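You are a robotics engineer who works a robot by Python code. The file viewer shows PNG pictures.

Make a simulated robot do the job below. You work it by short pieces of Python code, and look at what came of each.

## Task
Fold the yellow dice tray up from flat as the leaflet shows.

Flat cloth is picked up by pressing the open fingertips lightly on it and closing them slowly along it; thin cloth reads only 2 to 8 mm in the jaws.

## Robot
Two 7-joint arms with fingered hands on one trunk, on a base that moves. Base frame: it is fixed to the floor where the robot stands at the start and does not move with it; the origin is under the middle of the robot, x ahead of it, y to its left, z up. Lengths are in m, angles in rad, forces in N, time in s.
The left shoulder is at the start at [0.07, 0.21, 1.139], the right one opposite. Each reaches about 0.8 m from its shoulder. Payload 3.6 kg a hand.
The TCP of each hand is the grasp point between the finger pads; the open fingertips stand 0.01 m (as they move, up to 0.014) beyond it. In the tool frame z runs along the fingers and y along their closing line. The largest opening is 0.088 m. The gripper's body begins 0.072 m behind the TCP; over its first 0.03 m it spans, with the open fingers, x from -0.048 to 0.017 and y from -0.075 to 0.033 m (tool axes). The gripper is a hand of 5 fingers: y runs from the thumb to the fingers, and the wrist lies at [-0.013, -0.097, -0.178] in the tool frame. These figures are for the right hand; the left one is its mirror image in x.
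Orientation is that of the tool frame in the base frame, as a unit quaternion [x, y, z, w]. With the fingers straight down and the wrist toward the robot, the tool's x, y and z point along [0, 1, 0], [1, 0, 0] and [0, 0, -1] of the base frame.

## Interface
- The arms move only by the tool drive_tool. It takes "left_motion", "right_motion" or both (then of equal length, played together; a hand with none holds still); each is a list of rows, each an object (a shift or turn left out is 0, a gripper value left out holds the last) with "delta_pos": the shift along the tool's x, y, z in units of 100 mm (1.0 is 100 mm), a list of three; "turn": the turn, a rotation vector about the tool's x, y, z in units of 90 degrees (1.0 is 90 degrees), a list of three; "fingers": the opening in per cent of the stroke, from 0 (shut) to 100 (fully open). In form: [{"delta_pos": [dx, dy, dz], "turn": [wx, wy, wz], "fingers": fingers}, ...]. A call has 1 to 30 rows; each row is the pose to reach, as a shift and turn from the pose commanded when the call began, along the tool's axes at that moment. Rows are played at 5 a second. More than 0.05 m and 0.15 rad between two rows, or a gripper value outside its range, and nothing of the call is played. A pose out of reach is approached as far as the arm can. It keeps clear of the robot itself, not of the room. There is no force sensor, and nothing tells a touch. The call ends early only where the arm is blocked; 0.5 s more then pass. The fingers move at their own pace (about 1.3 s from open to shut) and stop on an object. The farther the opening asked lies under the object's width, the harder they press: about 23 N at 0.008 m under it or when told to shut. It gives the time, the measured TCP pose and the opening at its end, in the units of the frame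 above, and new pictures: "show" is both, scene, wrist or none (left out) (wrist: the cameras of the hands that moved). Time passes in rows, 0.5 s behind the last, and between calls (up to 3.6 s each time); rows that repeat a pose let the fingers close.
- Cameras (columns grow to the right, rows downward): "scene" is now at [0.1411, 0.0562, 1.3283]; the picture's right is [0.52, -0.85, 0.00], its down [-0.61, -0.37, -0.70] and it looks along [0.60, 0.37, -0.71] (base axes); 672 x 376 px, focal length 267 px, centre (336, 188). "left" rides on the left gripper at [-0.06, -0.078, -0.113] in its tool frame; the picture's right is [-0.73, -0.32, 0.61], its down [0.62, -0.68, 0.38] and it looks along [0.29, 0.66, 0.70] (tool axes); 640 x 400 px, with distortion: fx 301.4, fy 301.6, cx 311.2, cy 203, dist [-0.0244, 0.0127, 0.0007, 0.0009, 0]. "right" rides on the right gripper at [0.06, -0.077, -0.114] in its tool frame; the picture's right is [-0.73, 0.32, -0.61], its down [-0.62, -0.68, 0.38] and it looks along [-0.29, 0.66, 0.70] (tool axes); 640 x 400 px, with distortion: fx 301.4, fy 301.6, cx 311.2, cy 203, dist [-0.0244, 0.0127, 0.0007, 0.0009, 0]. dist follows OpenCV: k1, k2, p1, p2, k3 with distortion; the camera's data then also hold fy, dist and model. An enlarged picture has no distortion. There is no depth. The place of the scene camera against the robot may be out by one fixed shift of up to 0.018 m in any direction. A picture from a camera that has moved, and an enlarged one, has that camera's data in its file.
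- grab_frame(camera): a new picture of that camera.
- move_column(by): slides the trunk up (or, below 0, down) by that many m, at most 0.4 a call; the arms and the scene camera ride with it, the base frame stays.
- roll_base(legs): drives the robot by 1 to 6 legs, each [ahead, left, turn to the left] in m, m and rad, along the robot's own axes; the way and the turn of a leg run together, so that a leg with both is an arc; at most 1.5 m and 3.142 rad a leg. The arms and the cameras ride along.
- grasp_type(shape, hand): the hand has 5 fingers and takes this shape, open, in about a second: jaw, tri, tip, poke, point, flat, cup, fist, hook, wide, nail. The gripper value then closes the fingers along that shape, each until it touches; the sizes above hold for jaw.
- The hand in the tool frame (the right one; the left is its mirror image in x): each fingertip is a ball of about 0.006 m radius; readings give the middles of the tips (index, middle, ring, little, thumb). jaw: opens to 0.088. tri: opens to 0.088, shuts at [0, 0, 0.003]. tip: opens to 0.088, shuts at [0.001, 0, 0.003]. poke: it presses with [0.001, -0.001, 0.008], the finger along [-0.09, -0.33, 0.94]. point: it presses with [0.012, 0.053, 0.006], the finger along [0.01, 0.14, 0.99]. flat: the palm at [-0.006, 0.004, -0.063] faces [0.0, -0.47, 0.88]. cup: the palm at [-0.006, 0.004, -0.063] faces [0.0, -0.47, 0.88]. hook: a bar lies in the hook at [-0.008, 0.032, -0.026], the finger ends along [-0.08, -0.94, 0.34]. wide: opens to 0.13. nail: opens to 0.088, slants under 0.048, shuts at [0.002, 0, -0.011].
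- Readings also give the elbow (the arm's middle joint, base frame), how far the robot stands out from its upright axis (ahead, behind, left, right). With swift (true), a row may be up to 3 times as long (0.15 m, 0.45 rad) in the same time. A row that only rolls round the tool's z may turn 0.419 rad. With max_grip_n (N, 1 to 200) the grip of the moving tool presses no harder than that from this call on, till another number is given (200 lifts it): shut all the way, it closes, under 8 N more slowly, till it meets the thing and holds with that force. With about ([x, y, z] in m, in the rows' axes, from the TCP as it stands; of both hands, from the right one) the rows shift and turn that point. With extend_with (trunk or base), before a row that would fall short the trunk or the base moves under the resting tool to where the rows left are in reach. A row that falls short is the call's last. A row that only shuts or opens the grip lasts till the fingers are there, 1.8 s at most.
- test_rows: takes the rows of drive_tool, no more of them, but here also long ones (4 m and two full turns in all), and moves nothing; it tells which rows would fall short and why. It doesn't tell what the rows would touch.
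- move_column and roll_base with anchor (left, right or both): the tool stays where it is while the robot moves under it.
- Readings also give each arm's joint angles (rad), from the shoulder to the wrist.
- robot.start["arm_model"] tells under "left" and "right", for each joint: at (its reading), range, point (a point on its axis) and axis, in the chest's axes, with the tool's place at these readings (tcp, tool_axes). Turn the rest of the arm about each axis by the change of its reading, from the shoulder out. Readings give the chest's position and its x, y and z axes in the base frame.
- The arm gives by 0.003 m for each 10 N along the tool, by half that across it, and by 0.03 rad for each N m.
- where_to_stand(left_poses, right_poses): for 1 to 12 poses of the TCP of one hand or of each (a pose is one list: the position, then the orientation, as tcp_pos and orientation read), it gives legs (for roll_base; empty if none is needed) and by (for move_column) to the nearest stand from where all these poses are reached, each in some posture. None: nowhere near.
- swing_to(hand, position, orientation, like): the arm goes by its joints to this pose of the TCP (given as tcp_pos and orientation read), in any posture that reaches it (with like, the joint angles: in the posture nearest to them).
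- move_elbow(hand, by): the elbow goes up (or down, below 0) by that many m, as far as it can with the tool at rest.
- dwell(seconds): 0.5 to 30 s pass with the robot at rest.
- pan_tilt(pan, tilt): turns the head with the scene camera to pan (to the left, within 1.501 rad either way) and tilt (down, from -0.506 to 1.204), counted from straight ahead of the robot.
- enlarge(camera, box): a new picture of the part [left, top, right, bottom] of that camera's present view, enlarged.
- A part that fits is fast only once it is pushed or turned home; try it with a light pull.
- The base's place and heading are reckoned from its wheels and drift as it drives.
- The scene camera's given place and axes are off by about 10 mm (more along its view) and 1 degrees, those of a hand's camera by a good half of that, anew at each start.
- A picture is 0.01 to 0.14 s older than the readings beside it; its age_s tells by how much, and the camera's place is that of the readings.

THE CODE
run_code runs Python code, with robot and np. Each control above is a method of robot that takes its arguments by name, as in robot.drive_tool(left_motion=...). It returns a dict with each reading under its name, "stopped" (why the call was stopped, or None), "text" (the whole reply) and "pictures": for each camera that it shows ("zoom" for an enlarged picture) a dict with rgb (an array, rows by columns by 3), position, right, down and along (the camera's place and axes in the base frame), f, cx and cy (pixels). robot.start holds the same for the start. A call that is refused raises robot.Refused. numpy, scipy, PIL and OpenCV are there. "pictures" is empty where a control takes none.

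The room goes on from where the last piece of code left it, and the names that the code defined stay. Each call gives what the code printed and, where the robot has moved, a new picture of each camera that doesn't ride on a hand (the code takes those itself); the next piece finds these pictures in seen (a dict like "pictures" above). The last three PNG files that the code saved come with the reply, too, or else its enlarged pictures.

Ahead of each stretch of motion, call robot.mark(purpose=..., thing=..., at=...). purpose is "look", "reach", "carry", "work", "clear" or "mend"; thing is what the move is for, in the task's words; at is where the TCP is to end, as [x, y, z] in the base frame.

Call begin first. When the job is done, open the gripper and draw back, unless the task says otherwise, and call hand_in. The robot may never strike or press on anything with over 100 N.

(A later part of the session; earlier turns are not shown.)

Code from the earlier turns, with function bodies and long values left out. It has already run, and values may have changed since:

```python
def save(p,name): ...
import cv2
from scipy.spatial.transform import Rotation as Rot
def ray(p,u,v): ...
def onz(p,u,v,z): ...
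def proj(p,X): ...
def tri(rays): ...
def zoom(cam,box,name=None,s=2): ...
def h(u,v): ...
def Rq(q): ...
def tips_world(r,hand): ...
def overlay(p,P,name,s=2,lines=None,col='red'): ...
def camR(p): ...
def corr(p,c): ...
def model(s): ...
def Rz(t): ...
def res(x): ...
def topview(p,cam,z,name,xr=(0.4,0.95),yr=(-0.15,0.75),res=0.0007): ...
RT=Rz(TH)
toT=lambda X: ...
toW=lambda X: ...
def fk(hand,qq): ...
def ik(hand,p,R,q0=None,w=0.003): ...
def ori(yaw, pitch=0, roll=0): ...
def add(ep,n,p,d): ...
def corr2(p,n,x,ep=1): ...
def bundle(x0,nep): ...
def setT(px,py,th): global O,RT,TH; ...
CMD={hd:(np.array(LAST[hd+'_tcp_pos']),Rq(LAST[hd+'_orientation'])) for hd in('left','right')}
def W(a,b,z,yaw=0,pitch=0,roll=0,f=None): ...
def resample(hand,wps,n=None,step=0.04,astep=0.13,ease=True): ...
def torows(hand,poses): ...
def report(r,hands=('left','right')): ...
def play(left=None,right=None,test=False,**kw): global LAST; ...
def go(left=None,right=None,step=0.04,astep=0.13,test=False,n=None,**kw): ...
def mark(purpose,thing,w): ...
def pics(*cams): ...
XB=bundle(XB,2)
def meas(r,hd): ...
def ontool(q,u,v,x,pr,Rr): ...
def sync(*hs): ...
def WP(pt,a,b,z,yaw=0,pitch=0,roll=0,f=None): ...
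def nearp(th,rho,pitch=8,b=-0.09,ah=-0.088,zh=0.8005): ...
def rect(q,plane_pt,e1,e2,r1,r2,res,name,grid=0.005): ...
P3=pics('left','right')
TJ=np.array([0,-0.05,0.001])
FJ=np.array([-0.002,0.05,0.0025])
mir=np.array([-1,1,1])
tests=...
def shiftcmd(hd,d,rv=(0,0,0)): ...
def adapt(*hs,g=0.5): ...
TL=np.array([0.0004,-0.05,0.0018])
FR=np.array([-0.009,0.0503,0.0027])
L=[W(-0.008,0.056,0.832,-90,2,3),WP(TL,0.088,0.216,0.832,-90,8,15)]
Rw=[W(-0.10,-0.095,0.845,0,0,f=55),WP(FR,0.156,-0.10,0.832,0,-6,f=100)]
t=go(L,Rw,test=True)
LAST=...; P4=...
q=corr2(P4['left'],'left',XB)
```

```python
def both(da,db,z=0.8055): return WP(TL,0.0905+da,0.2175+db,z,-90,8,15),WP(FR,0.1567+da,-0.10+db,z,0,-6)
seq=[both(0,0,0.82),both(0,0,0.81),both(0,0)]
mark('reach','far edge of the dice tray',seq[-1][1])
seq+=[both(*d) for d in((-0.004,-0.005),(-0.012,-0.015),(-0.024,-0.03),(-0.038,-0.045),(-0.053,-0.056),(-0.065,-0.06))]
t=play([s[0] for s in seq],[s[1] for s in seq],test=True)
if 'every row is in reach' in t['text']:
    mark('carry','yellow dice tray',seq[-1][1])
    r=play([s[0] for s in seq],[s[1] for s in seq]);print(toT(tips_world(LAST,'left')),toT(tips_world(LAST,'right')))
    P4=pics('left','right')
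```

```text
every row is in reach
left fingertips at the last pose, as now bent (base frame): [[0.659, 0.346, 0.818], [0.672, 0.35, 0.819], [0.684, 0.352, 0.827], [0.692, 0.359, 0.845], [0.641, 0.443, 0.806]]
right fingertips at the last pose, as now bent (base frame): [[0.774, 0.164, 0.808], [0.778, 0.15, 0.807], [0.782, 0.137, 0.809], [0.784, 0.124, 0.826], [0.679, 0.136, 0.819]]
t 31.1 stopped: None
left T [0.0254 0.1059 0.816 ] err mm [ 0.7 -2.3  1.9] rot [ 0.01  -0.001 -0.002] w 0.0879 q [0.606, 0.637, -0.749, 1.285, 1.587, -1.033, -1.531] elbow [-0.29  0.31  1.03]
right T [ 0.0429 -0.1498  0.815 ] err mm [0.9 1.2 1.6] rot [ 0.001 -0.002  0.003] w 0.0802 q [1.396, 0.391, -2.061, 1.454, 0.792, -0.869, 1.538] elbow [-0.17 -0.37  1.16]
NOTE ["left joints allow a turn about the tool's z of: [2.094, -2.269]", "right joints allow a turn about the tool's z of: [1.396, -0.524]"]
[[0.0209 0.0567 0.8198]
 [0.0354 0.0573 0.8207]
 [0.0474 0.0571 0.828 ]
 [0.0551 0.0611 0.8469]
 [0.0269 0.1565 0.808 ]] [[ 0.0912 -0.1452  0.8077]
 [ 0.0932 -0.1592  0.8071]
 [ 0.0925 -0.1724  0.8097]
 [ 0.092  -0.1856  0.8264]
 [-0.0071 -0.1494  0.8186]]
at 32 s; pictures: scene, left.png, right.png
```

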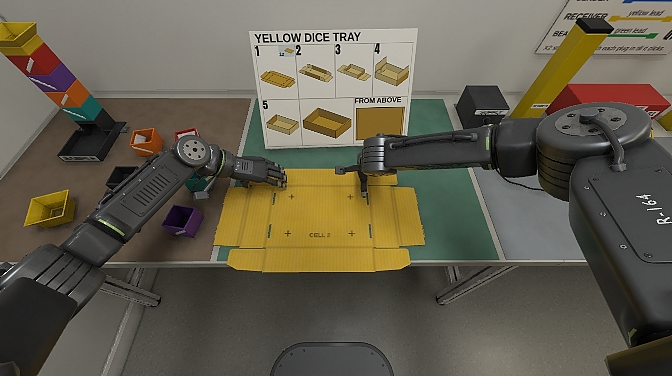

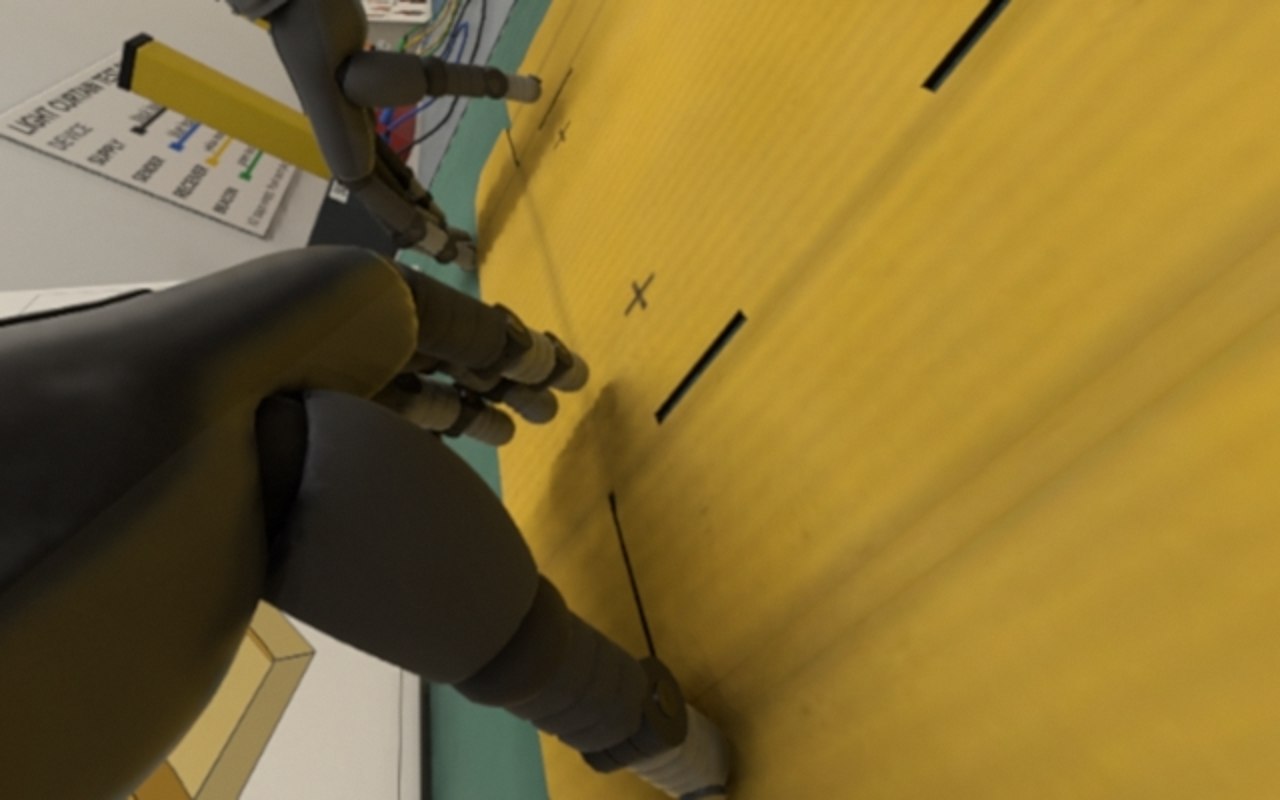

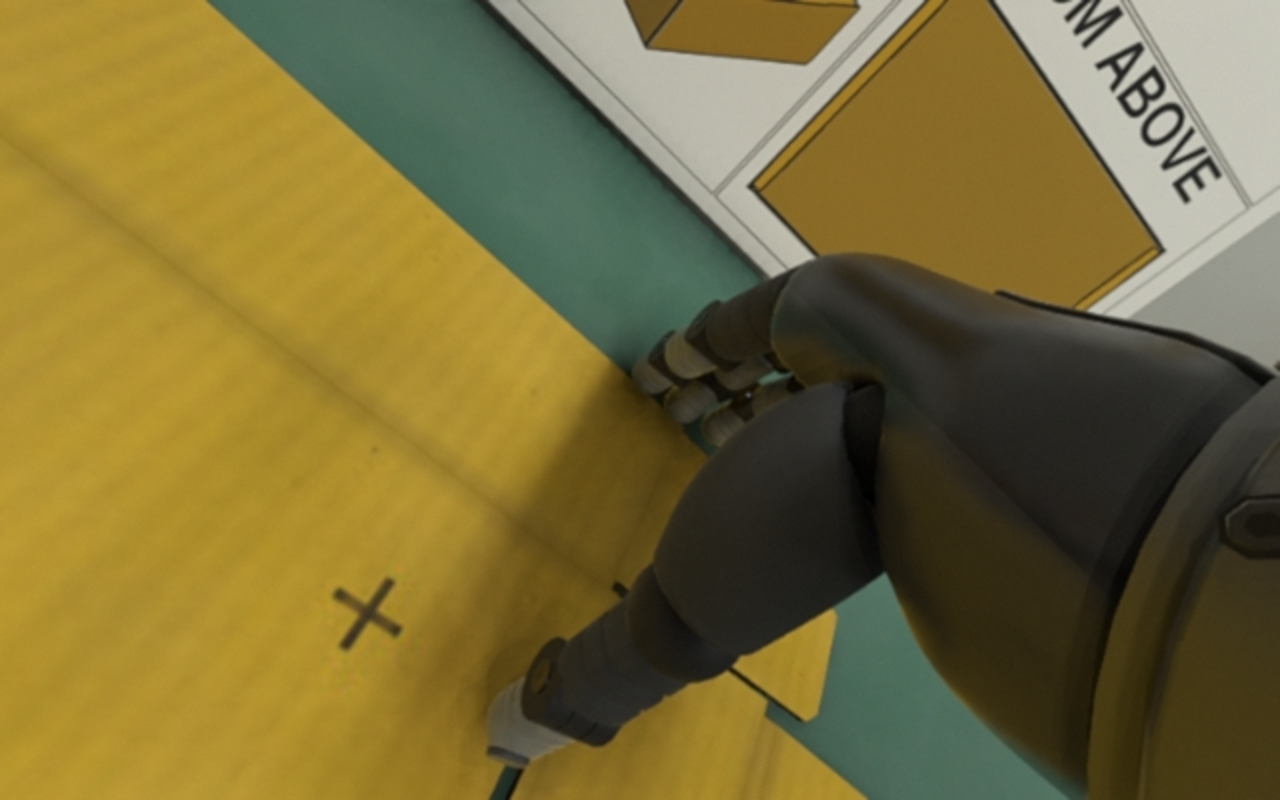

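```python
def findcross(p,cam,guess,z=0.802,half=0.012):
    q=corr2(p,cam,XB);res=0.0003;s=np.arange(-half-0.008,half+0.008,res)
    G=toW(np.stack(list(np.meshgrid(guess[0]+s,guess[1]+s,indexing='ij'))+[np.full((len(s),len(s)),z)],-1).reshape(-1,3))
    uv=proj(q,G).reshape(len(s),len(s),2).astype(np.float32)
    g=cv2.remap(p['rgb'],uv[...,0],uv[...,1],cv2.INTER_CUBIC)[...,0].astype(np.float32)
    n=int(0.008/res)*2+1;T=np.zeros((n,n),np.float32);T[n//2-2:n//2+3,:]=-1;T[:,n//2-2:n//2+3]=-1;T=cv2.GaussianBlur(T,(0,0),1.5)
    m=cv2.matchTemplate(g,T,cv2.TM_CCOEFF_NORMED);i,j=np.unravel_index(m.argmax(),m.shape)
    return np.array([guess[0]+s[i+n//2],guess[1]+s[j+n//2]]),m.max()
def boxpose(p,cam,c0,yaw=0,show=True):
    A=[];B=[]
    for sa in(1,-1):
        for sb in(1,-1):
            m=np.array([sa*0.0517,sb*0.0769]);g=np.array(c0)+Rz(yaw)[:2,:2]@m
            c,sc_=findcross(p,cam,g)
            if show: print(sa,sb,c,round(float(sc_),2))
            if sc_>0.55: A.append(m);B.append(c)
    A=np.array(A);B=np.array(B)
    if len(A)>=2:
        a=A-A.mean(0);b=B-B.mean(0);yaw=np.arctan2((a[:,0]*b[:,1]-a[:,1]*b[:,0]).sum(),(a*b).sum())
    if len(A): 
        c=B.mean(0)-Rz(yaw)[:2,:2]@A.mean(0);print(cam,'centre',c,'yaw deg',np.degrees(yaw).round(2));return c,yaw
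zq=zoom('scene',[240,160,400,280])
boxpose(zq,'scene',(-0.06,-0.056));boxpose(P4['right'],'right',(-0.06,-0.056));boxpose(P4['left'],'left',(-0.06,-0.056))
r0=LAST
mark('carry','yellow dice tray',CMD['right'][0]-0.06*RT[:,0])
r=robot.roll_base(legs=[[-0.06,0,0]]);LAST=r;print(r['robot x, y, heading'],r0['robot x, y, heading'],r['stopped'])
def ride(r0,r1):
    x0,y0,h0=r0['robot x, y, heading'];x1,y1,h1=r1['robot x, y, heading'];D=Rz(h1-h0)
    for hd in CMD: CMD[hd]=(D@(CMD[hd][0]-[x0,y0,0])+[x1,y1,0],D@CMD[hd][1])
ride(r0,r);report(r)
P4=pics('left','right');zq=zoom('scene',[240,150,400,270],'a.png')
boxpose(zq,'scene',(-0.12,-0.056));boxpose(P4['right'],'right',(-0.12,-0.056));boxpose(P4['left'],'left',(-0.12,-0.056))
```

```text
1 1 [-0.0028  0.0258] 0.35
1 -1 [-0.0028 -0.1274] 0.32
-1 1 [-0.1224  0.0162] 0.39
-1 -1 [-0.1023 -0.137 ] 0.34
1 1 [-0.0205  0.0087] 0.0
1 -1 [-0.0016 -0.128 ] 0.32
-1 1 [-0.1239  0.0087] 0.0
-1 -1 [-0.1239 -0.1451] 0.0
1 1 [-0.0004  0.033 ] 0.59
1 -1 [-0.0001 -0.1208] 0.7
-1 1 [-0.0996  0.033 ] 0.06
-1 -1 [-0.1239 -0.1451] 0.0
left centre [-0.0519 -0.044 ] yaw deg 0.11
[0.0981, 0.0819, 0.226] [0.1595, 0.0948, 0.229] None
t 35.3 stopped: None
left T [-0.0362  0.1051  0.8153] err mm [ 1.3 -2.9  1.2] rot [0.008 0.001 0.   ] w 0.0879 q [0.607, 0.635, -0.749, 1.279, 1.587, -1.033, -1.529] elbow [-0.35  0.3   1.03]
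right T [-0.0173 -0.1507  0.8181] err mm [3.7 0.7 4.7] rot [ 0.    -0.005  0.003] w 0.0798 q [1.396, 0.391, -2.059, 1.454, 0.789, -0.871, 1.541] elbow [-0.23 -0.37  1.16]
1 1 [-0.0715  0.0132] 0.35
1 -1 [-0.0574 -0.1208] 0.2
-1 1 [-0.1737  0.0264] 0.43
-1 -1 [-0.1608 -0.122 ] 0.36
1 1 [-0.0805  0.0087] 0.0
1 -1 [-0.0637 -0.1367] 0.21
-1 1 [-0.1839  0.0087] 0.0
-1 -1 [-0.1839 -0.1451] 0.0
1 1 [-0.0805  0.0261] 0.33
1 -1 [-0.064  -0.1433] 0.19
-1 1 [-0.1596  0.0294] 0.08
-1 -1 [-0.1839 -0.1451] 0.0
at 36 s; pictures: scene, left.png, right.png, a.png
```

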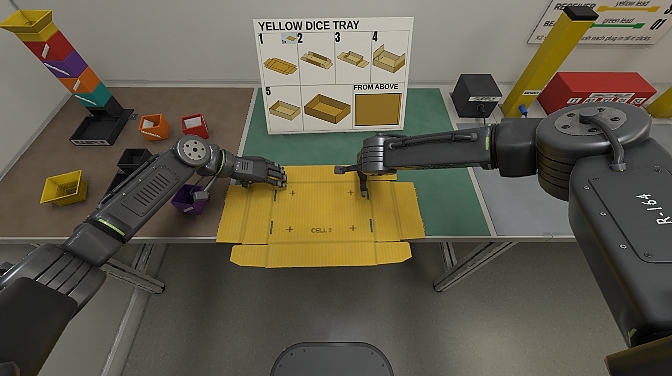

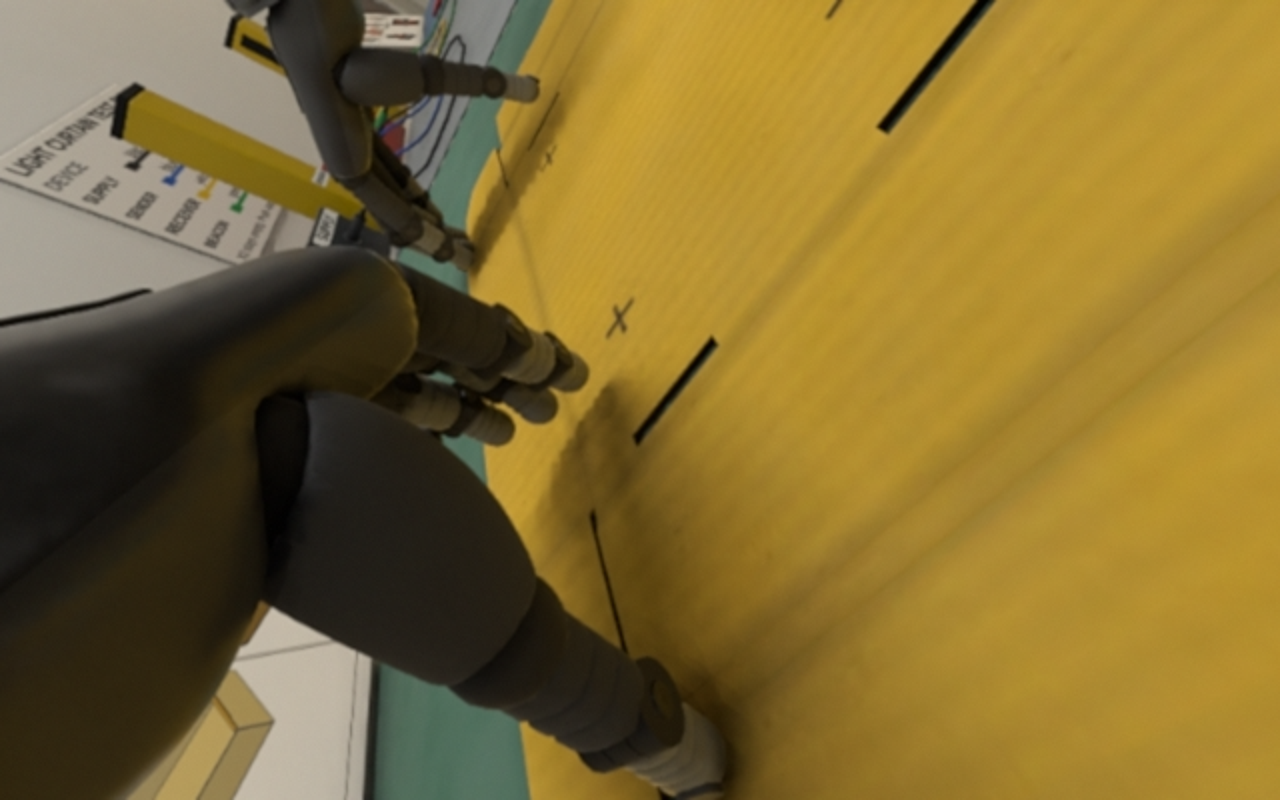

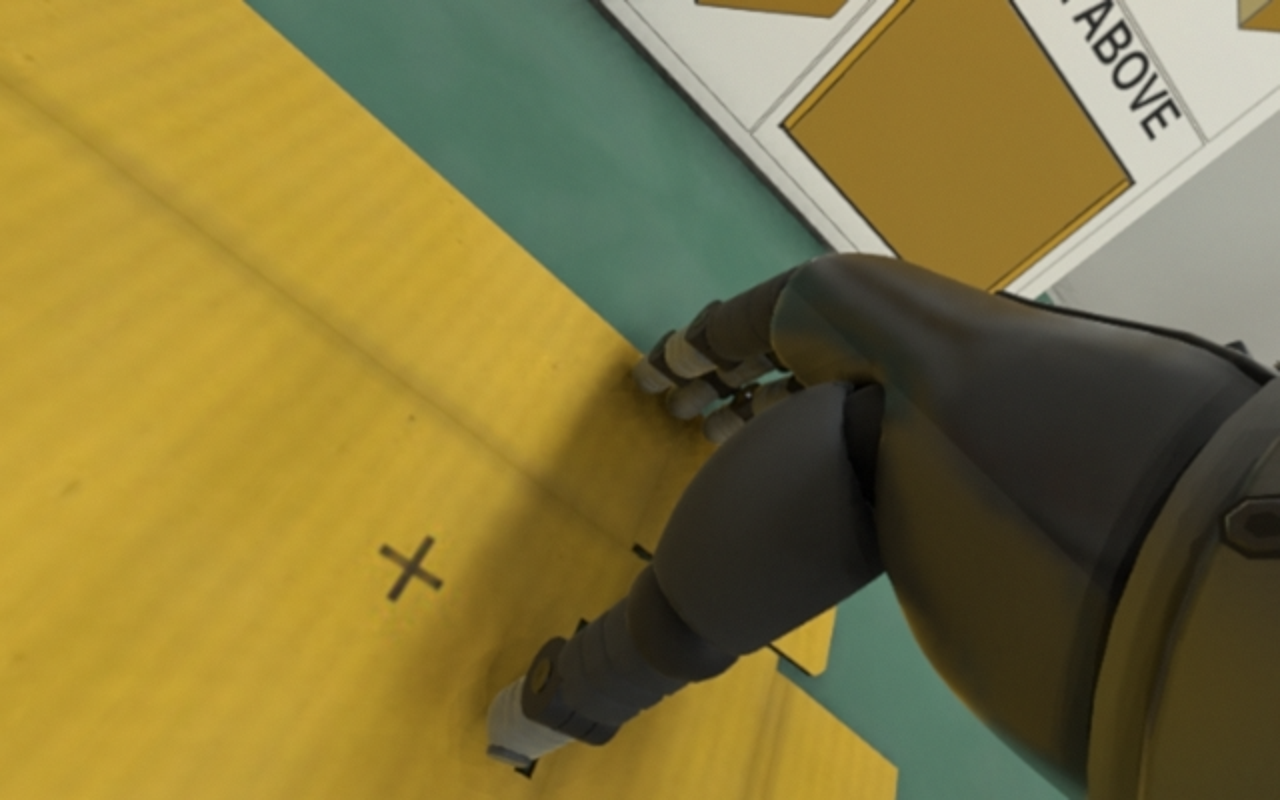

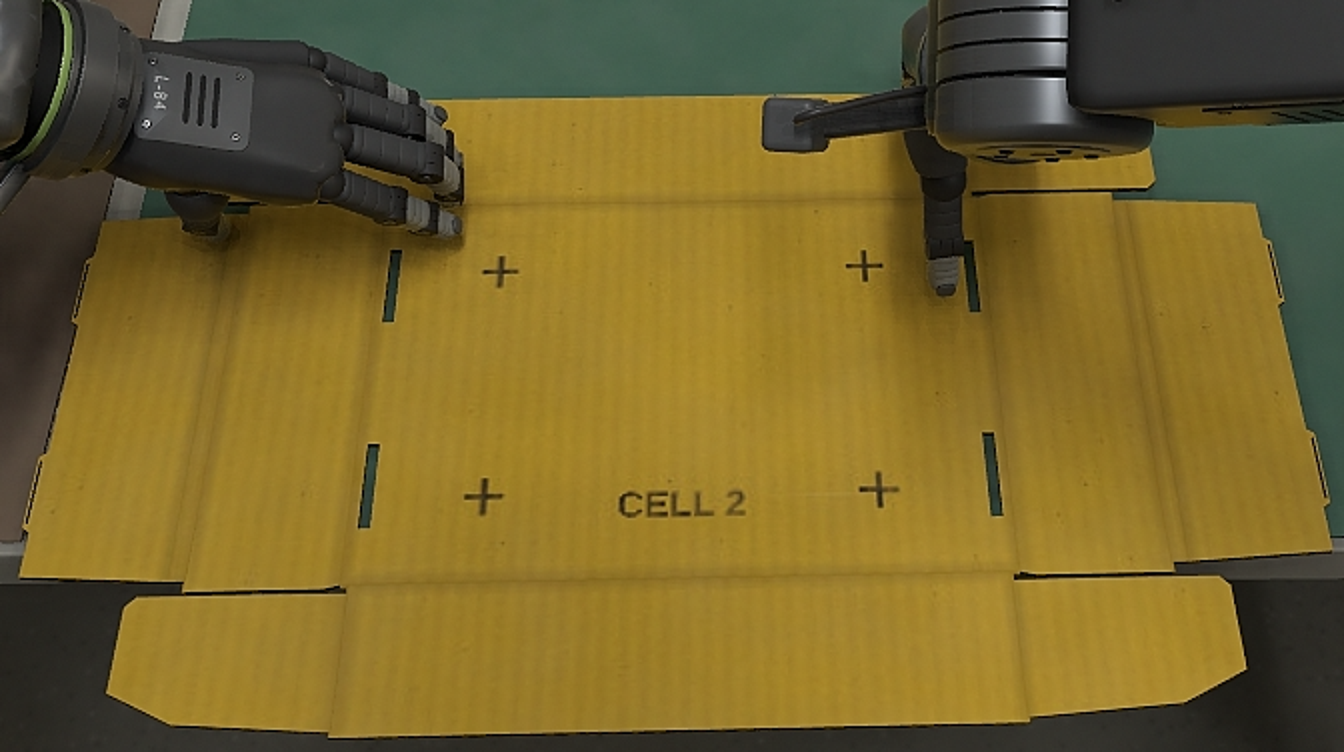

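```python
def pp(p,cam,d,z=0.802):
    q=corr2(p,cam,XB)
    for n,uv in d: print(cam,n,toT(onz(q,*h(*uv),z)))
pp(zq,'scene',[('cFL',(500,271)),('cFR',(864,266)),('cNL',(483,496)),('cNR',(879,489)),('eNL',(20,576)),('eNR',(1332,551)),('wNL',(328,736)),('wNR',(1029,720))])
pp(zq,'scene',[('matL',(5,541)),('matR',(1340,537)),('edgeL',(5,556))],0.80)
pp(P4['right'],'right',[('cFR',(411,568)),('edge',(400,140)),('edge',(600,318))])
pp(P4['left'],'left',[('cFL',(620,317)),('cFR',(548,157))])
print(toT(tips_world(LAST,'left')),toT(tips_world(LAST,'right')))
za=zoom('scene',[195,205,265,270],'a.png');zb=zoom('right',[290,140,390,230],'b.png');zc=zoom('left',[280,320,400,400],'c.png')
```

```text
scene cFL [-0.0511  0.0338  0.802 ]
scene cFR [-0.0486 -0.1199  0.802 ]
scene cNL [-0.1543  0.0318  0.802 ]
scene cNR [-0.1516 -0.1219  0.802 ]
scene eNL [-0.1866  0.2025  0.802 ]
scene eNR [-0.1778 -0.2942  0.802 ]
scene wNL [-0.2473  0.0788  0.802 ]
scene wNR [-0.2425 -0.1722  0.802 ]
scene matL [-0.1717  0.2125  0.8   ]
scene matR [-0.1713 -0.2992  0.8   ]
scene edgeL [-0.1778  0.211   0.8   ]
right cFR [-0.0481 -0.1198  0.802 ]
right edge [ 0.0414 -0.0514  0.802 ]
right edge [ 0.0426 -0.1245  0.802 ]
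left cFL [-0.0509  0.0316  0.802 ]
left cFR [-0.047  -0.1254  0.802 ]
[[-0.0407  0.0559  0.8192]
 [-0.0262  0.0564  0.8201]
 [-0.0141  0.0563  0.8274]
 [-0.0064  0.0602  0.8463]
 [-0.0335  0.1555  0.8083]] [[ 0.0324 -0.1456  0.8118]
 [ 0.0306 -0.1598  0.8099]
 [ 0.0323 -0.1734  0.8129]
 [ 0.0317 -0.1866  0.8297]
 [-0.0673 -0.1502  0.8216]]
at 39 s; pictures: a.png, b.png, c.png
```

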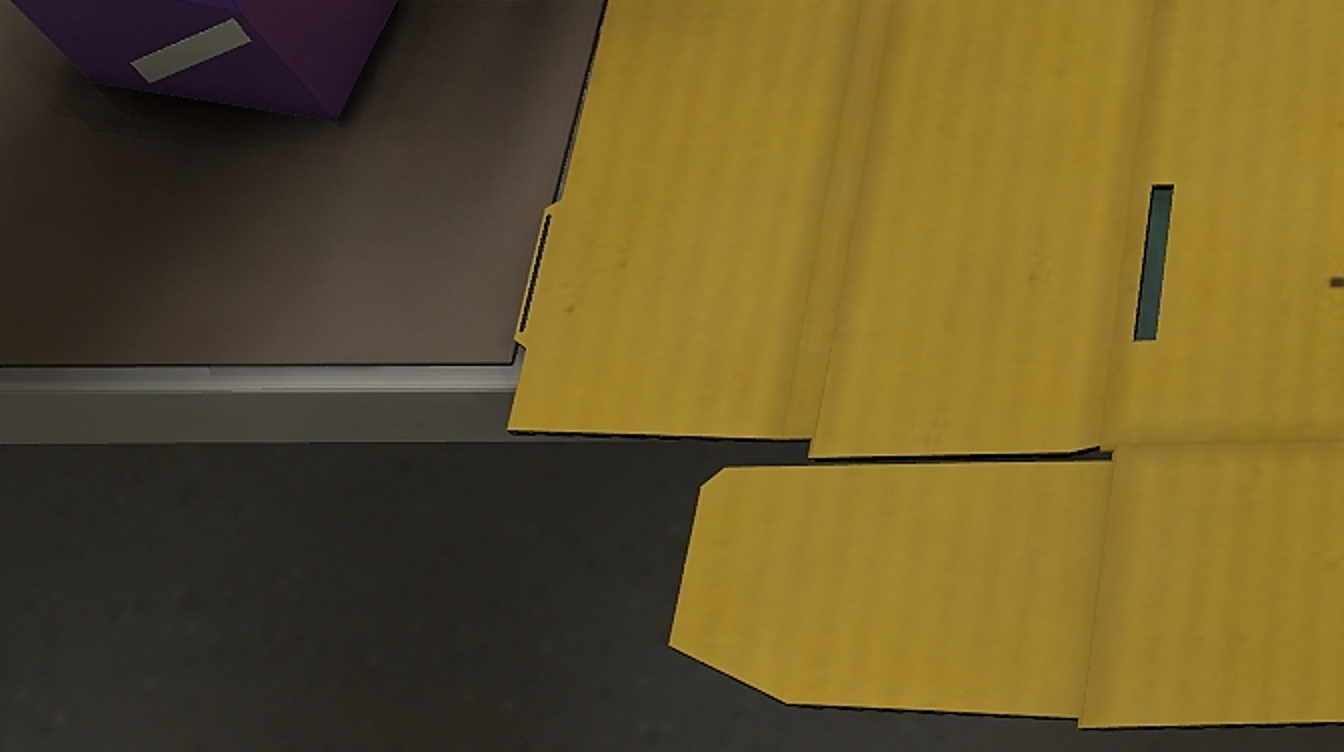

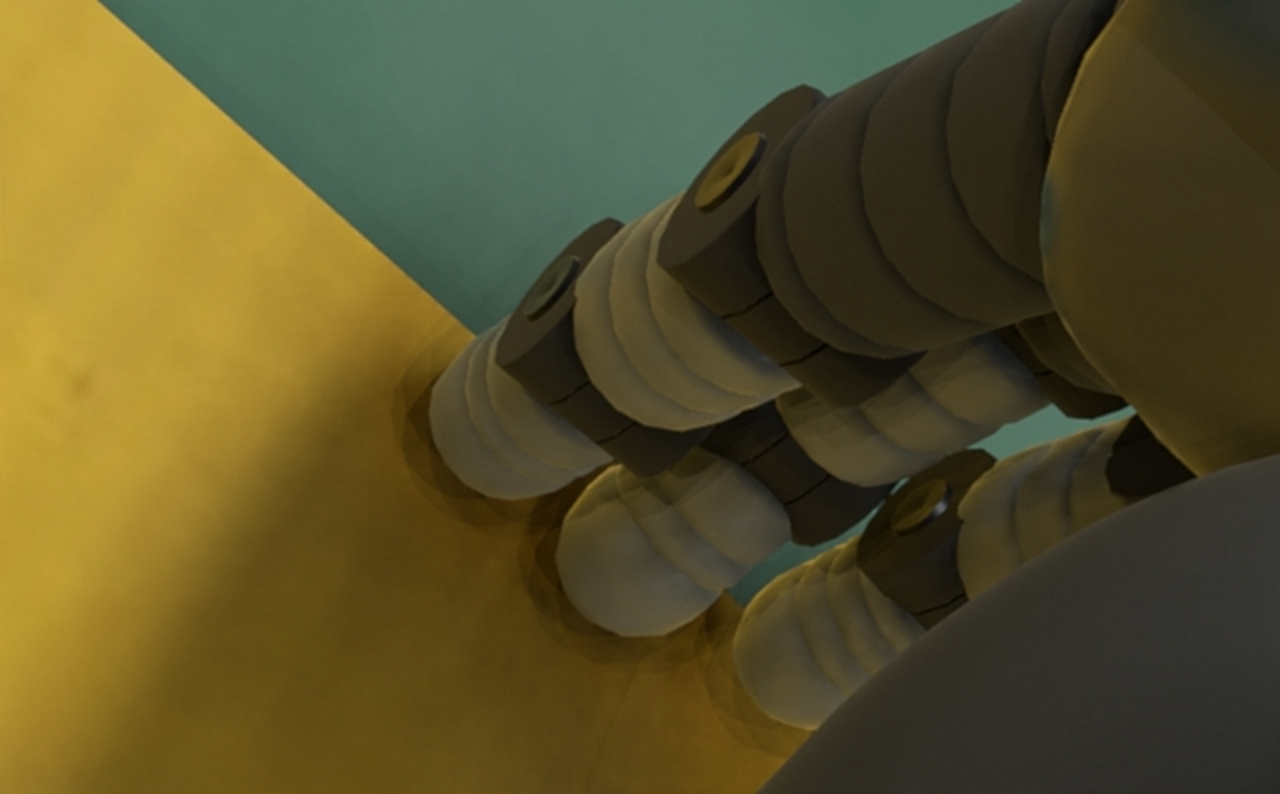

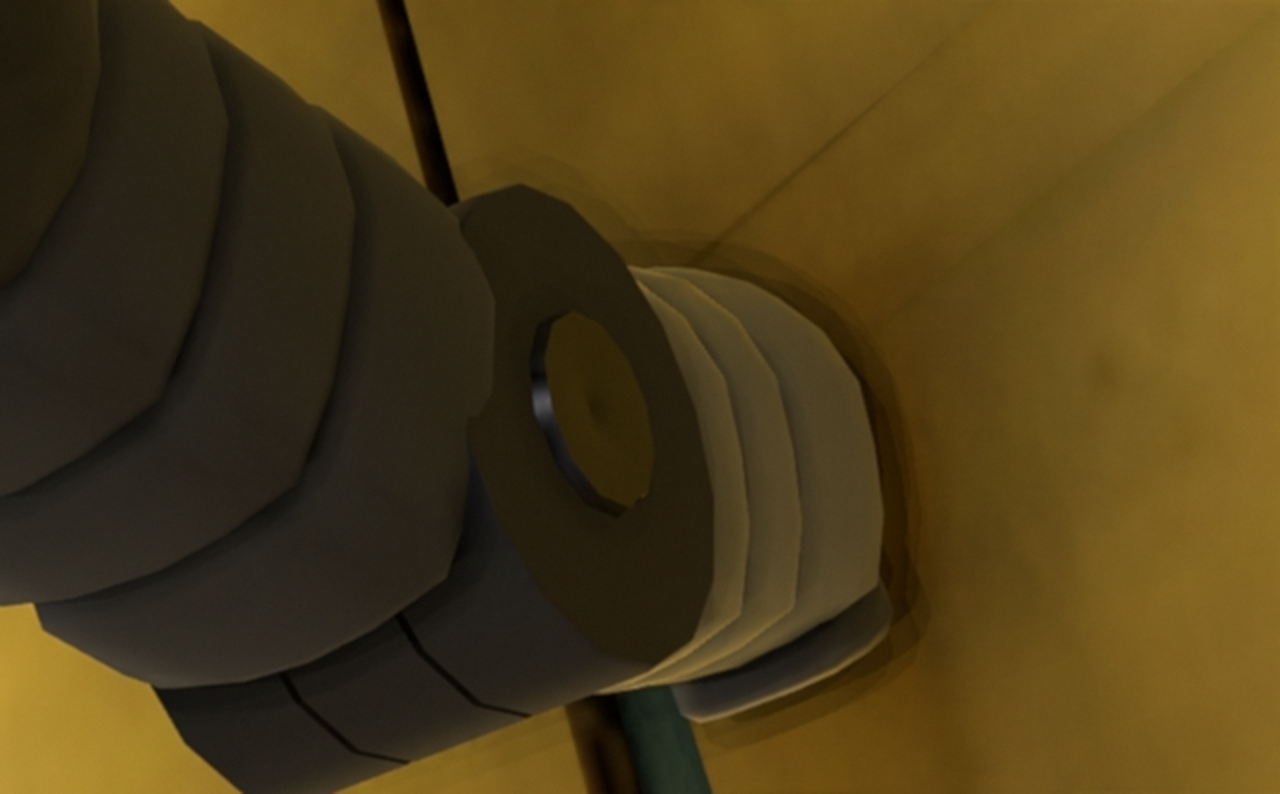

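```python
BX=[-0.1014,-0.044,np.radians(1.0)]
def BW(pt,a,b,z,yaw=0,pitch=0,roll=0,f=None):
    c=Rz(BX[2])@np.array([a,b,0])+[BX[0],BX[1],0]
    return WP(np.asarray(pt,float),c[0],c[1],z,yaw+np.degrees(BX[2]),pitch,roll,f)
Z3=np.zeros(3);TR=np.array([0,-0.05,0.001])
HW=0.087;RW=0.0572;ZH=0.8025
def wallpush(th,p,s=0.014,r=0.0068,t=0.002):
    # (outward, up) of the ball centre from the hinge; p = finger's lean from vertical, tip pointing inward
    T=np.radians(th);P=np.radians(p);e=np.array([np.cos(T),np.sin(T)]);n=np.array([np.sin(T),-np.cos(T)])
    if 90-p-th>0: return RW*e+t*n+r*np.array([np.cos(P),-np.sin(P)])-s*np.array([np.sin(P),np.cos(P)])
    return (RW-s)*e+(t+r)*n
def nearw(th,p,yaw,b=-0.075,dout=0,dz=0,f=None):
    pe=np.degrees(np.arctan(np.tan(np.radians(p))*np.cos(np.radians(yaw))));o_,u=wallpush(th,pe)
    return BW(TR,-HW-o_-dout,b,ZH+u+dz,yaw,p,0,f)
lp0=CMD['left'];rp0=CMD['right']
L=[(lp0[0]+[0,0,0.02],lp0[1],None),BW(Z3,-0.012,0.055,0.826,-90),BW(Z3,-0.014,0.05,0.8075,-90)]
Rw=[(rp0[0]+[0,0,0.025],rp0[1],None),nearw(0,35,20,dout=0.015,dz=0.045),nearw(0,40,20,dout=0.016,dz=0.0),nearw(0,40,20,dout=0.003,dz=-0.005)]
t=go(L,Rw,test=True)
arc=[nearw(th,np.interp(th,[20,100],[40,0]),np.interp(th,[20,100],[20,0])) for th in(0,10,20,32,44,56,68,80,92,104,113,120)]
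t=play(right=resample('right',Rw,14)+arc,test=True)
```

```text
every row is in reach
left fingertips at the last pose, as now bent (base frame): [[0.548, 0.214, 0.805], [0.561, 0.217, 0.803], [0.575, 0.219, 0.807], [0.587, 0.224, 0.823], [0.529, 0.309, 0.808]]
right fingertips at the last pose, as now bent (base frame): [[0.507, 0.16, 0.847], [0.516, 0.149, 0.846], [0.522, 0.136, 0.848], [0.52, 0.119, 0.859], [0.447, 0.112, 0.783]]
every row is in reach
right fingertips at the last pose, as now bent (base frame): [[0.611, 0.159, 0.847], [0.614, 0.146, 0.846], [0.618, 0.132, 0.849], [0.619, 0.119, 0.865], [0.515, 0.13, 0.847]]
at 41 s; pictures: scene
```

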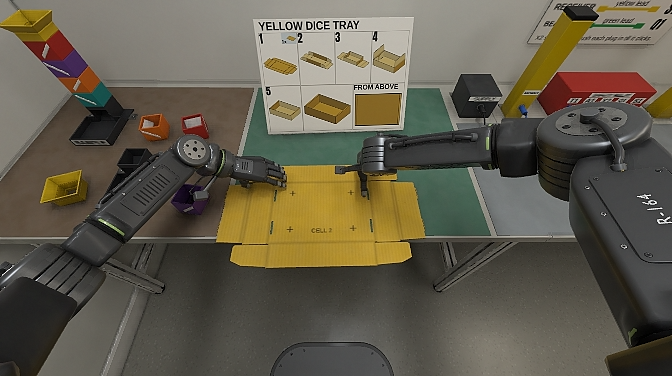

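```python
mark('reach','near long wall of the dice tray',Rw[-1])
r=go(L,Rw);print(toT(tips_world(LAST,'left')),toT(tips_world(LAST,'right')))
P5=pics('left','right')
```

```text
t 43.7 stopped: None
left T [-0.1137  0.0032  0.8122] err mm [ 2.5 -2.6  4.7] rot [-0.011 -0.005  0.003] w 0.0864 q [0.634, 0.541, -0.939, 1.515, 1.326, -1.122, -0.956] elbow [-0.34  0.28  1.02]
right T [-0.205  -0.1069  0.8183] err mm [3.7 1.1 5.1] rot [ 0.001 -0.007  0.004] w 0.0799 q [0.668, 0.672, -1.916, 1.995, -0.983, -1.26, 1.888] elbow [-0.36 -0.45  1.02]
NOTE ["left joints allow a turn about the tool's z of: [1.745, -1.92]", "right joints allow a turn about the tool's z of: [1.745, -1.92]"]
[[-0.1176 -0.0462  0.8113]
 [-0.1035 -0.0447  0.8098]
 [-0.0898 -0.0463  0.8125]
 [-0.0775 -0.0443  0.8292]
 [-0.1146  0.0539  0.811 ]] [[-0.1708 -0.0881  0.848 ]
 [-0.1646 -0.1006  0.8484]
 [-0.1614 -0.1142  0.8505]
 [-0.1682 -0.131   0.8617]
 [-0.2408 -0.1213  0.7844]]
at 44 s; pictures: scene, left.png, right.png
```

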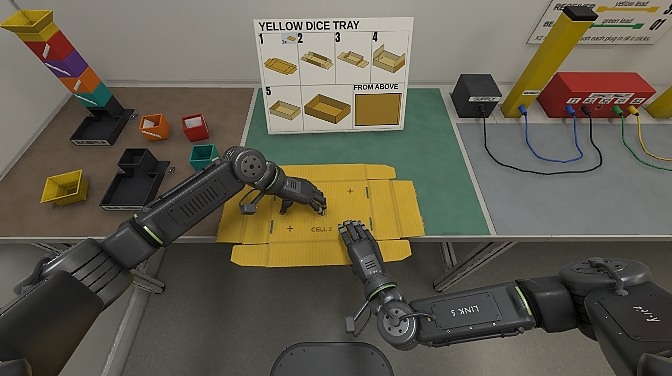

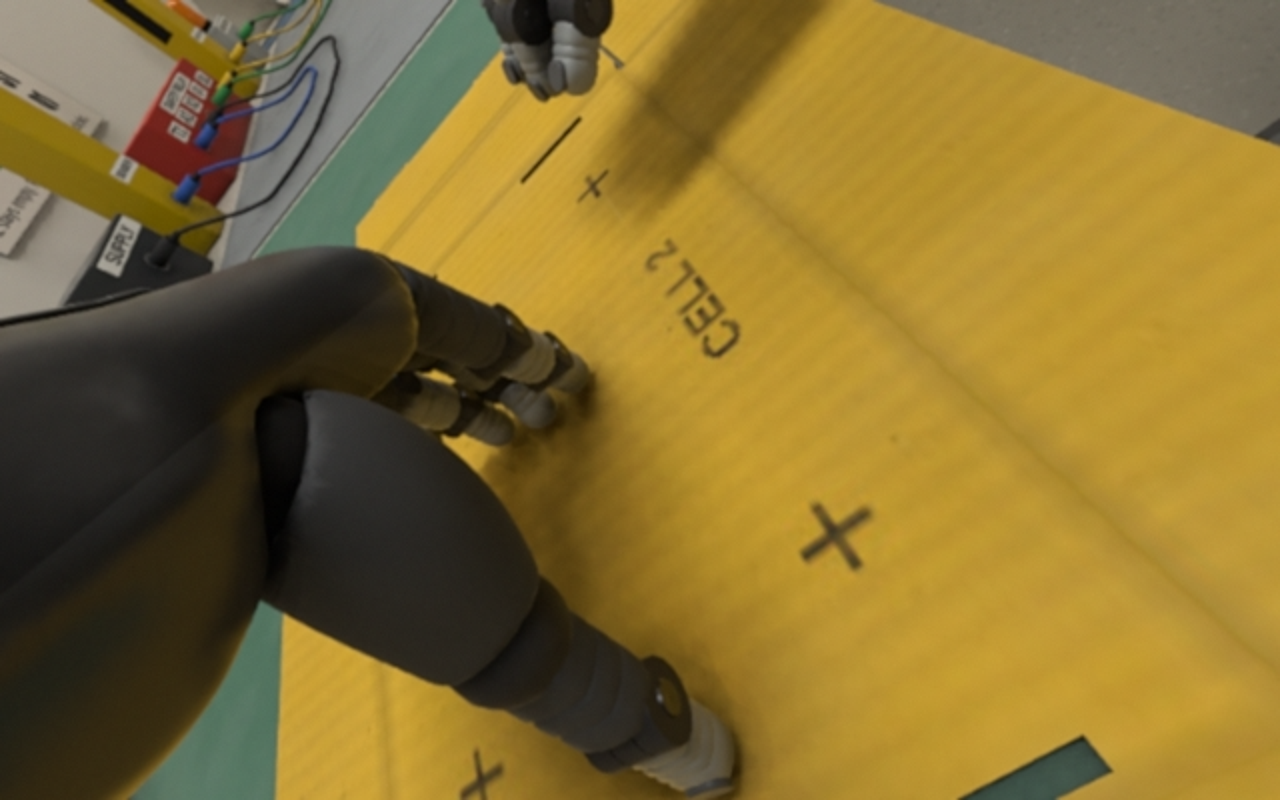

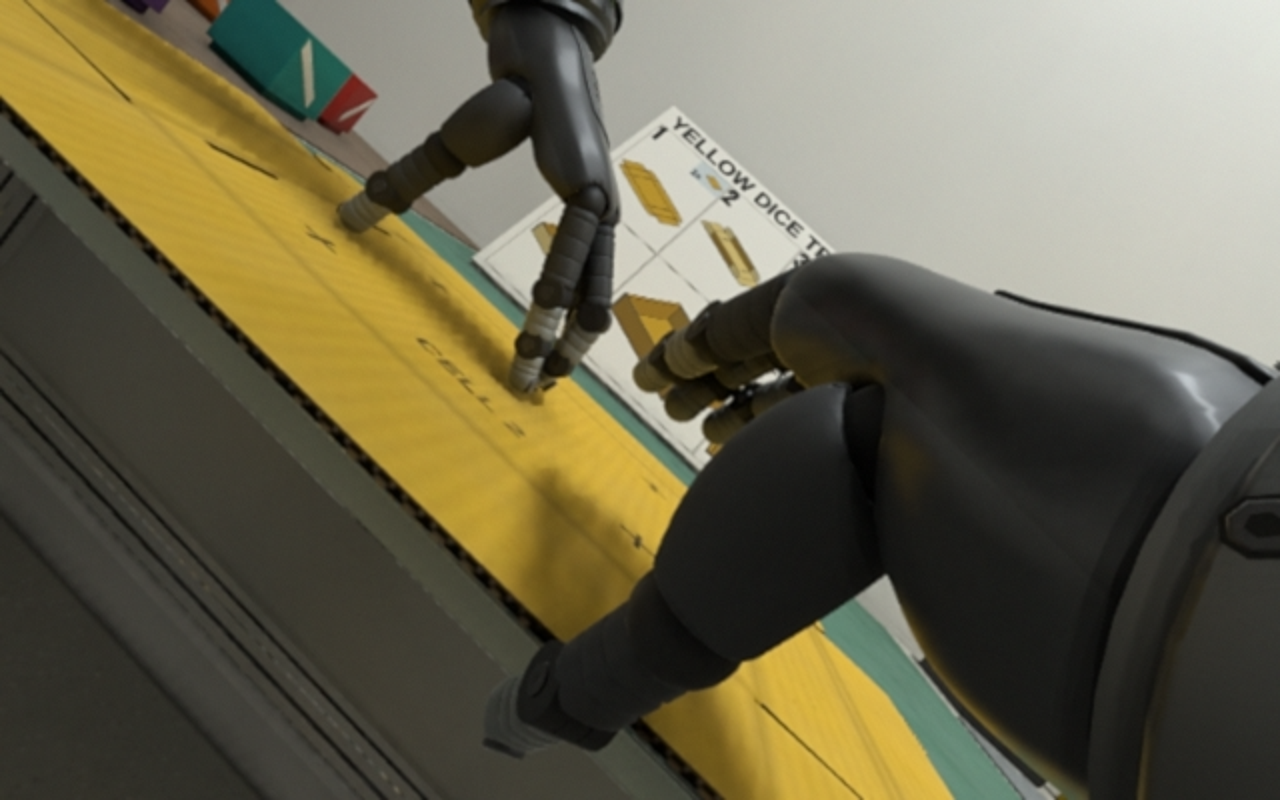

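```python
shiftcmd('right',(0.0037,0.0009,0.0049),(0.0005,-0.006,0.0035));shiftcmd('left',(0.0018,-0.0027,0.0012),(-0.004,-0.002,0.001))
arc=[nearw(th,np.interp(th,[20,100],[40,0]),np.interp(th,[20,100],[20,0])) for th in(4,12,22,33,44,56,68,80,92,104,113,120)]
mark('work','near long wall of the dice tray',arc[-1])
r=play(right=arc)
P5=pics('left','right');zq=zoom('scene',[220,170,430,285],'a.png')
```

```text
t 48.1 stopped: None
left T [-0.1136 -0.0002  0.8115] err mm [ 0.9 -3.2  2.8] rot [-0.011 -0.003 -0.004] w 0.0879 q [0.634, 0.539, -0.939, 1.515, 1.332, -1.122, -0.96] elbow [-0.34  0.28  1.02]
right T [-0.1212 -0.1189  0.8432] err mm [ 1.9  0.5 -2.1] rot [0.    0.    0.002] w 0.0851 q [0.052, -0.061, -0.438, 1.937, -0.279, -1.408, 0.368] elbow [-0.47 -0.25  0.93]
NOTE ["right joints allow a turn about the tool's z of: [0.0, -3.316]"]
at 48 s; pictures: scene, left.png, right.png, a.png
```

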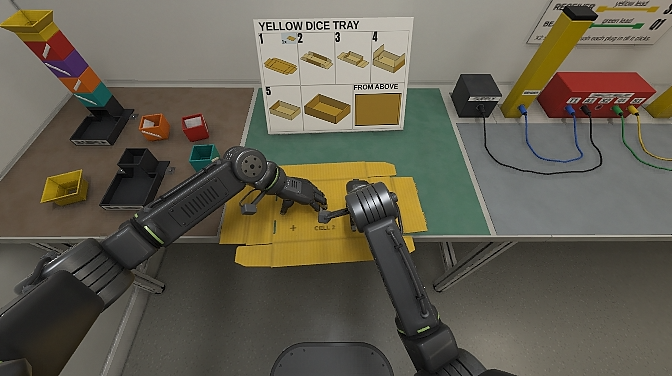

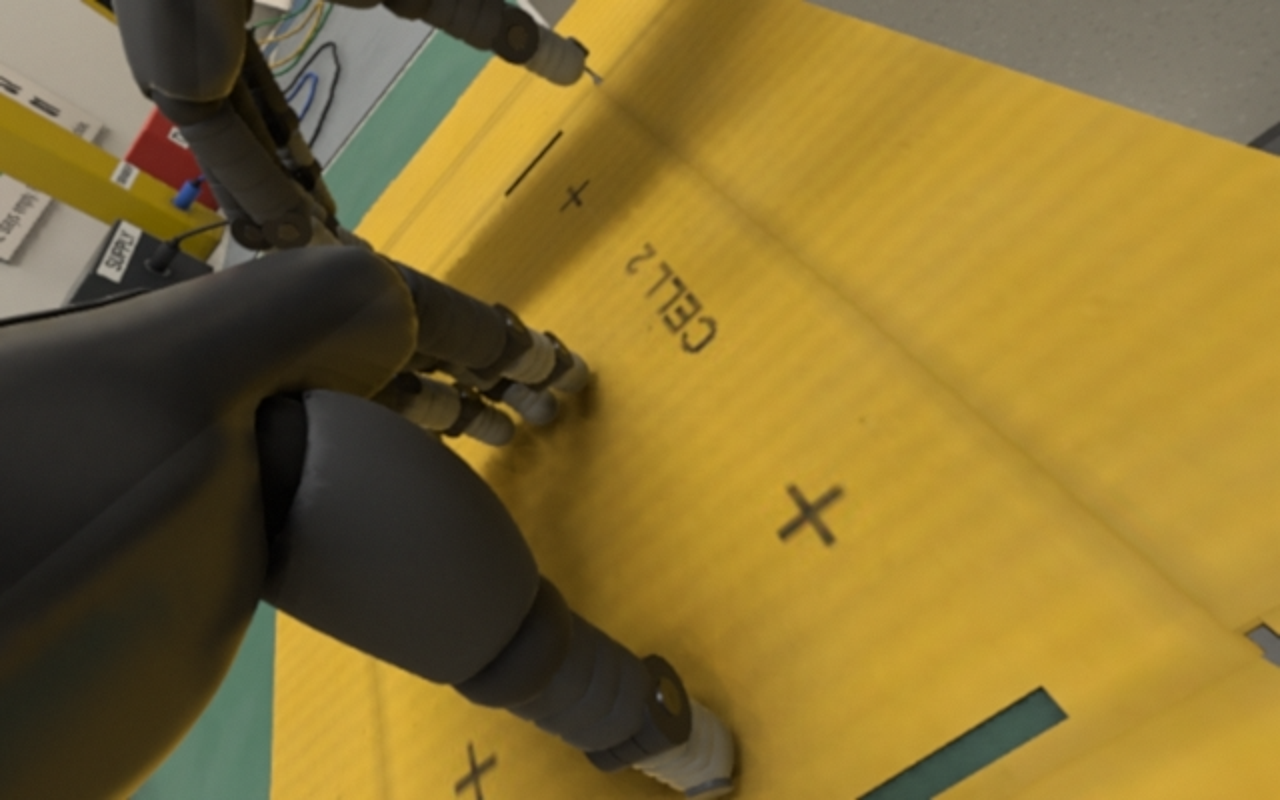

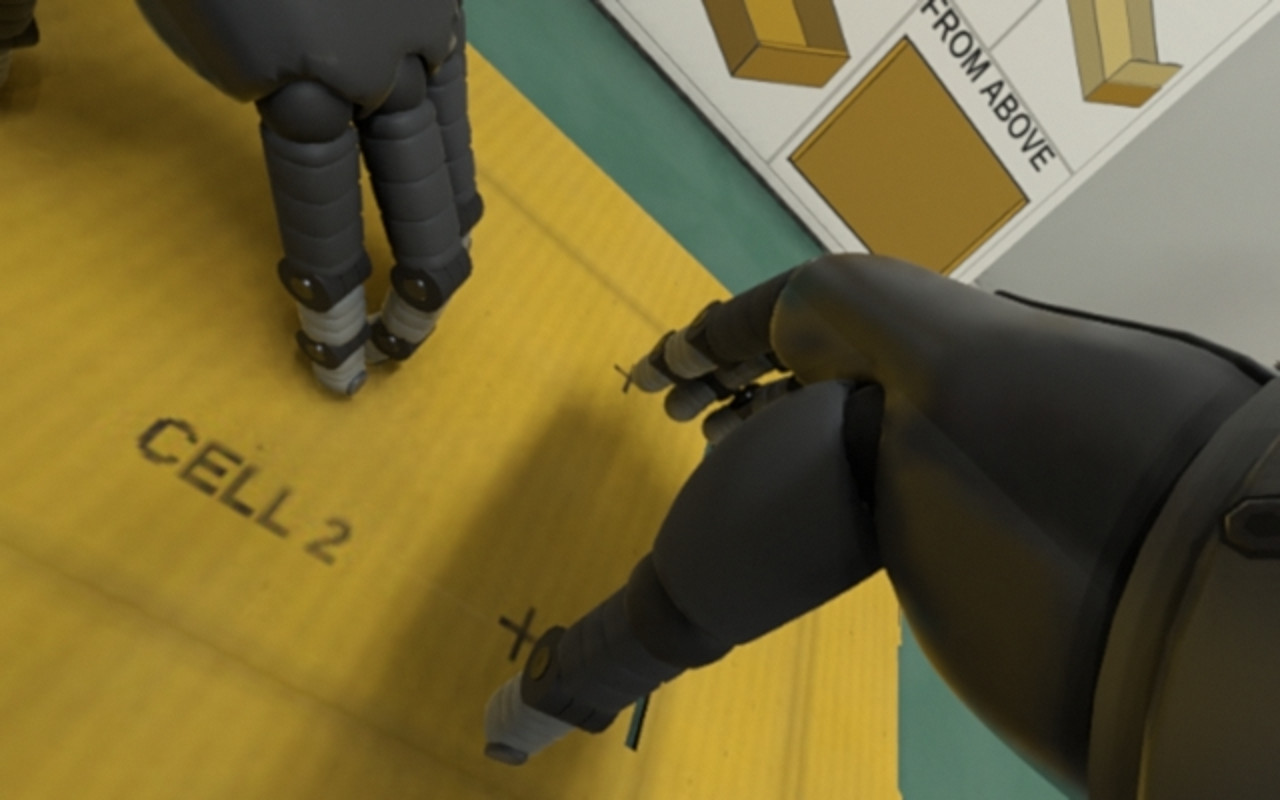

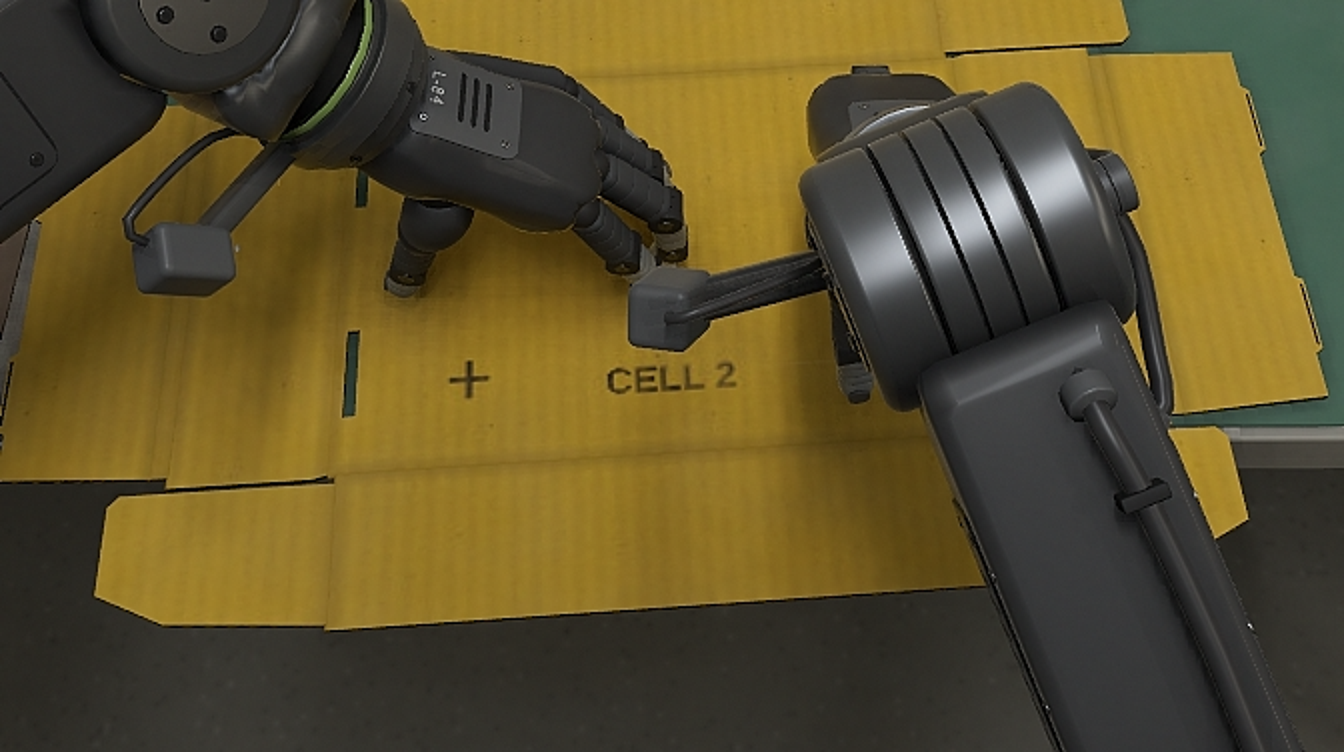

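```python
pp(zq,'scene',[('cNL',(469,379)),('wNL',(325,629)),('edge',(980,586)),('eNR',(1329,396)),('eFR',(1232,53)),('crease',(600,455)),('earL',(95,595))])
pp(P5['left'],'left',[('cNL',(811,515)),('cNR',(574,196)),('cFL',(475,773)),('edge',(810,2)),('edge',(1278,154)),('crease',(900,354)),('crease',(650,130))])
pp(P5['right'],'right',[('cNR',(523,633)),('cFR',(629,379))])
pr,Rr=meas(r0,'right')
print(r0['right_fingertips'])
p=P4['left'];pr,Rr=meas(LAST,'right')
zz=zoom('left',[40,0,310,170])
rect(corr2(zz,'left',XB),pr+Rr[:,0]*0.003,Rr[:,1],Rr[:,2],(-0.08,0.08),(-0.09,0.012),0.00013,'a.png',grid=0.01)
```

```text
scene cNL [-0.1524  0.0239  0.802 ]
scene wNL [-0.2478  0.0664  0.802 ]
scene edge [-0.2333 -0.1643  0.802 ]
scene eNR [-0.1601 -0.3035  0.802 ]
scene eFR [ 0.0009 -0.2931  0.802 ]
scene crease [-0.1833 -0.0271  0.802 ]
scene earL [-0.2354  0.1489  0.802 ]
left cNL [-0.153   0.0237  0.802 ]
left cNR [-0.1423 -0.1302  0.802 ]
left cFL [-0.0498  0.0302  0.802 ]
left edge [-0.2373 -0.1114  0.802 ]
left edge [-0.2466  0.0177  0.802 ]
left crease [-0.1856  0.0063  0.802 ]
left crease [-0.1778 -0.1249  0.802 ]
right cNR [-0.1417 -0.1297  0.802 ]
right cFR [-0.0406 -0.1227  0.802 ]
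[[0.0045, 0.0488, 0.0023], [-0.0095, 0.0508, 0.0027], [-0.0227, 0.0498, 0.0002], [-0.0359, 0.0476, -0.0164], [0.0005, -0.0501, 0.0015]]
at 48 s; pictures: a.png
```

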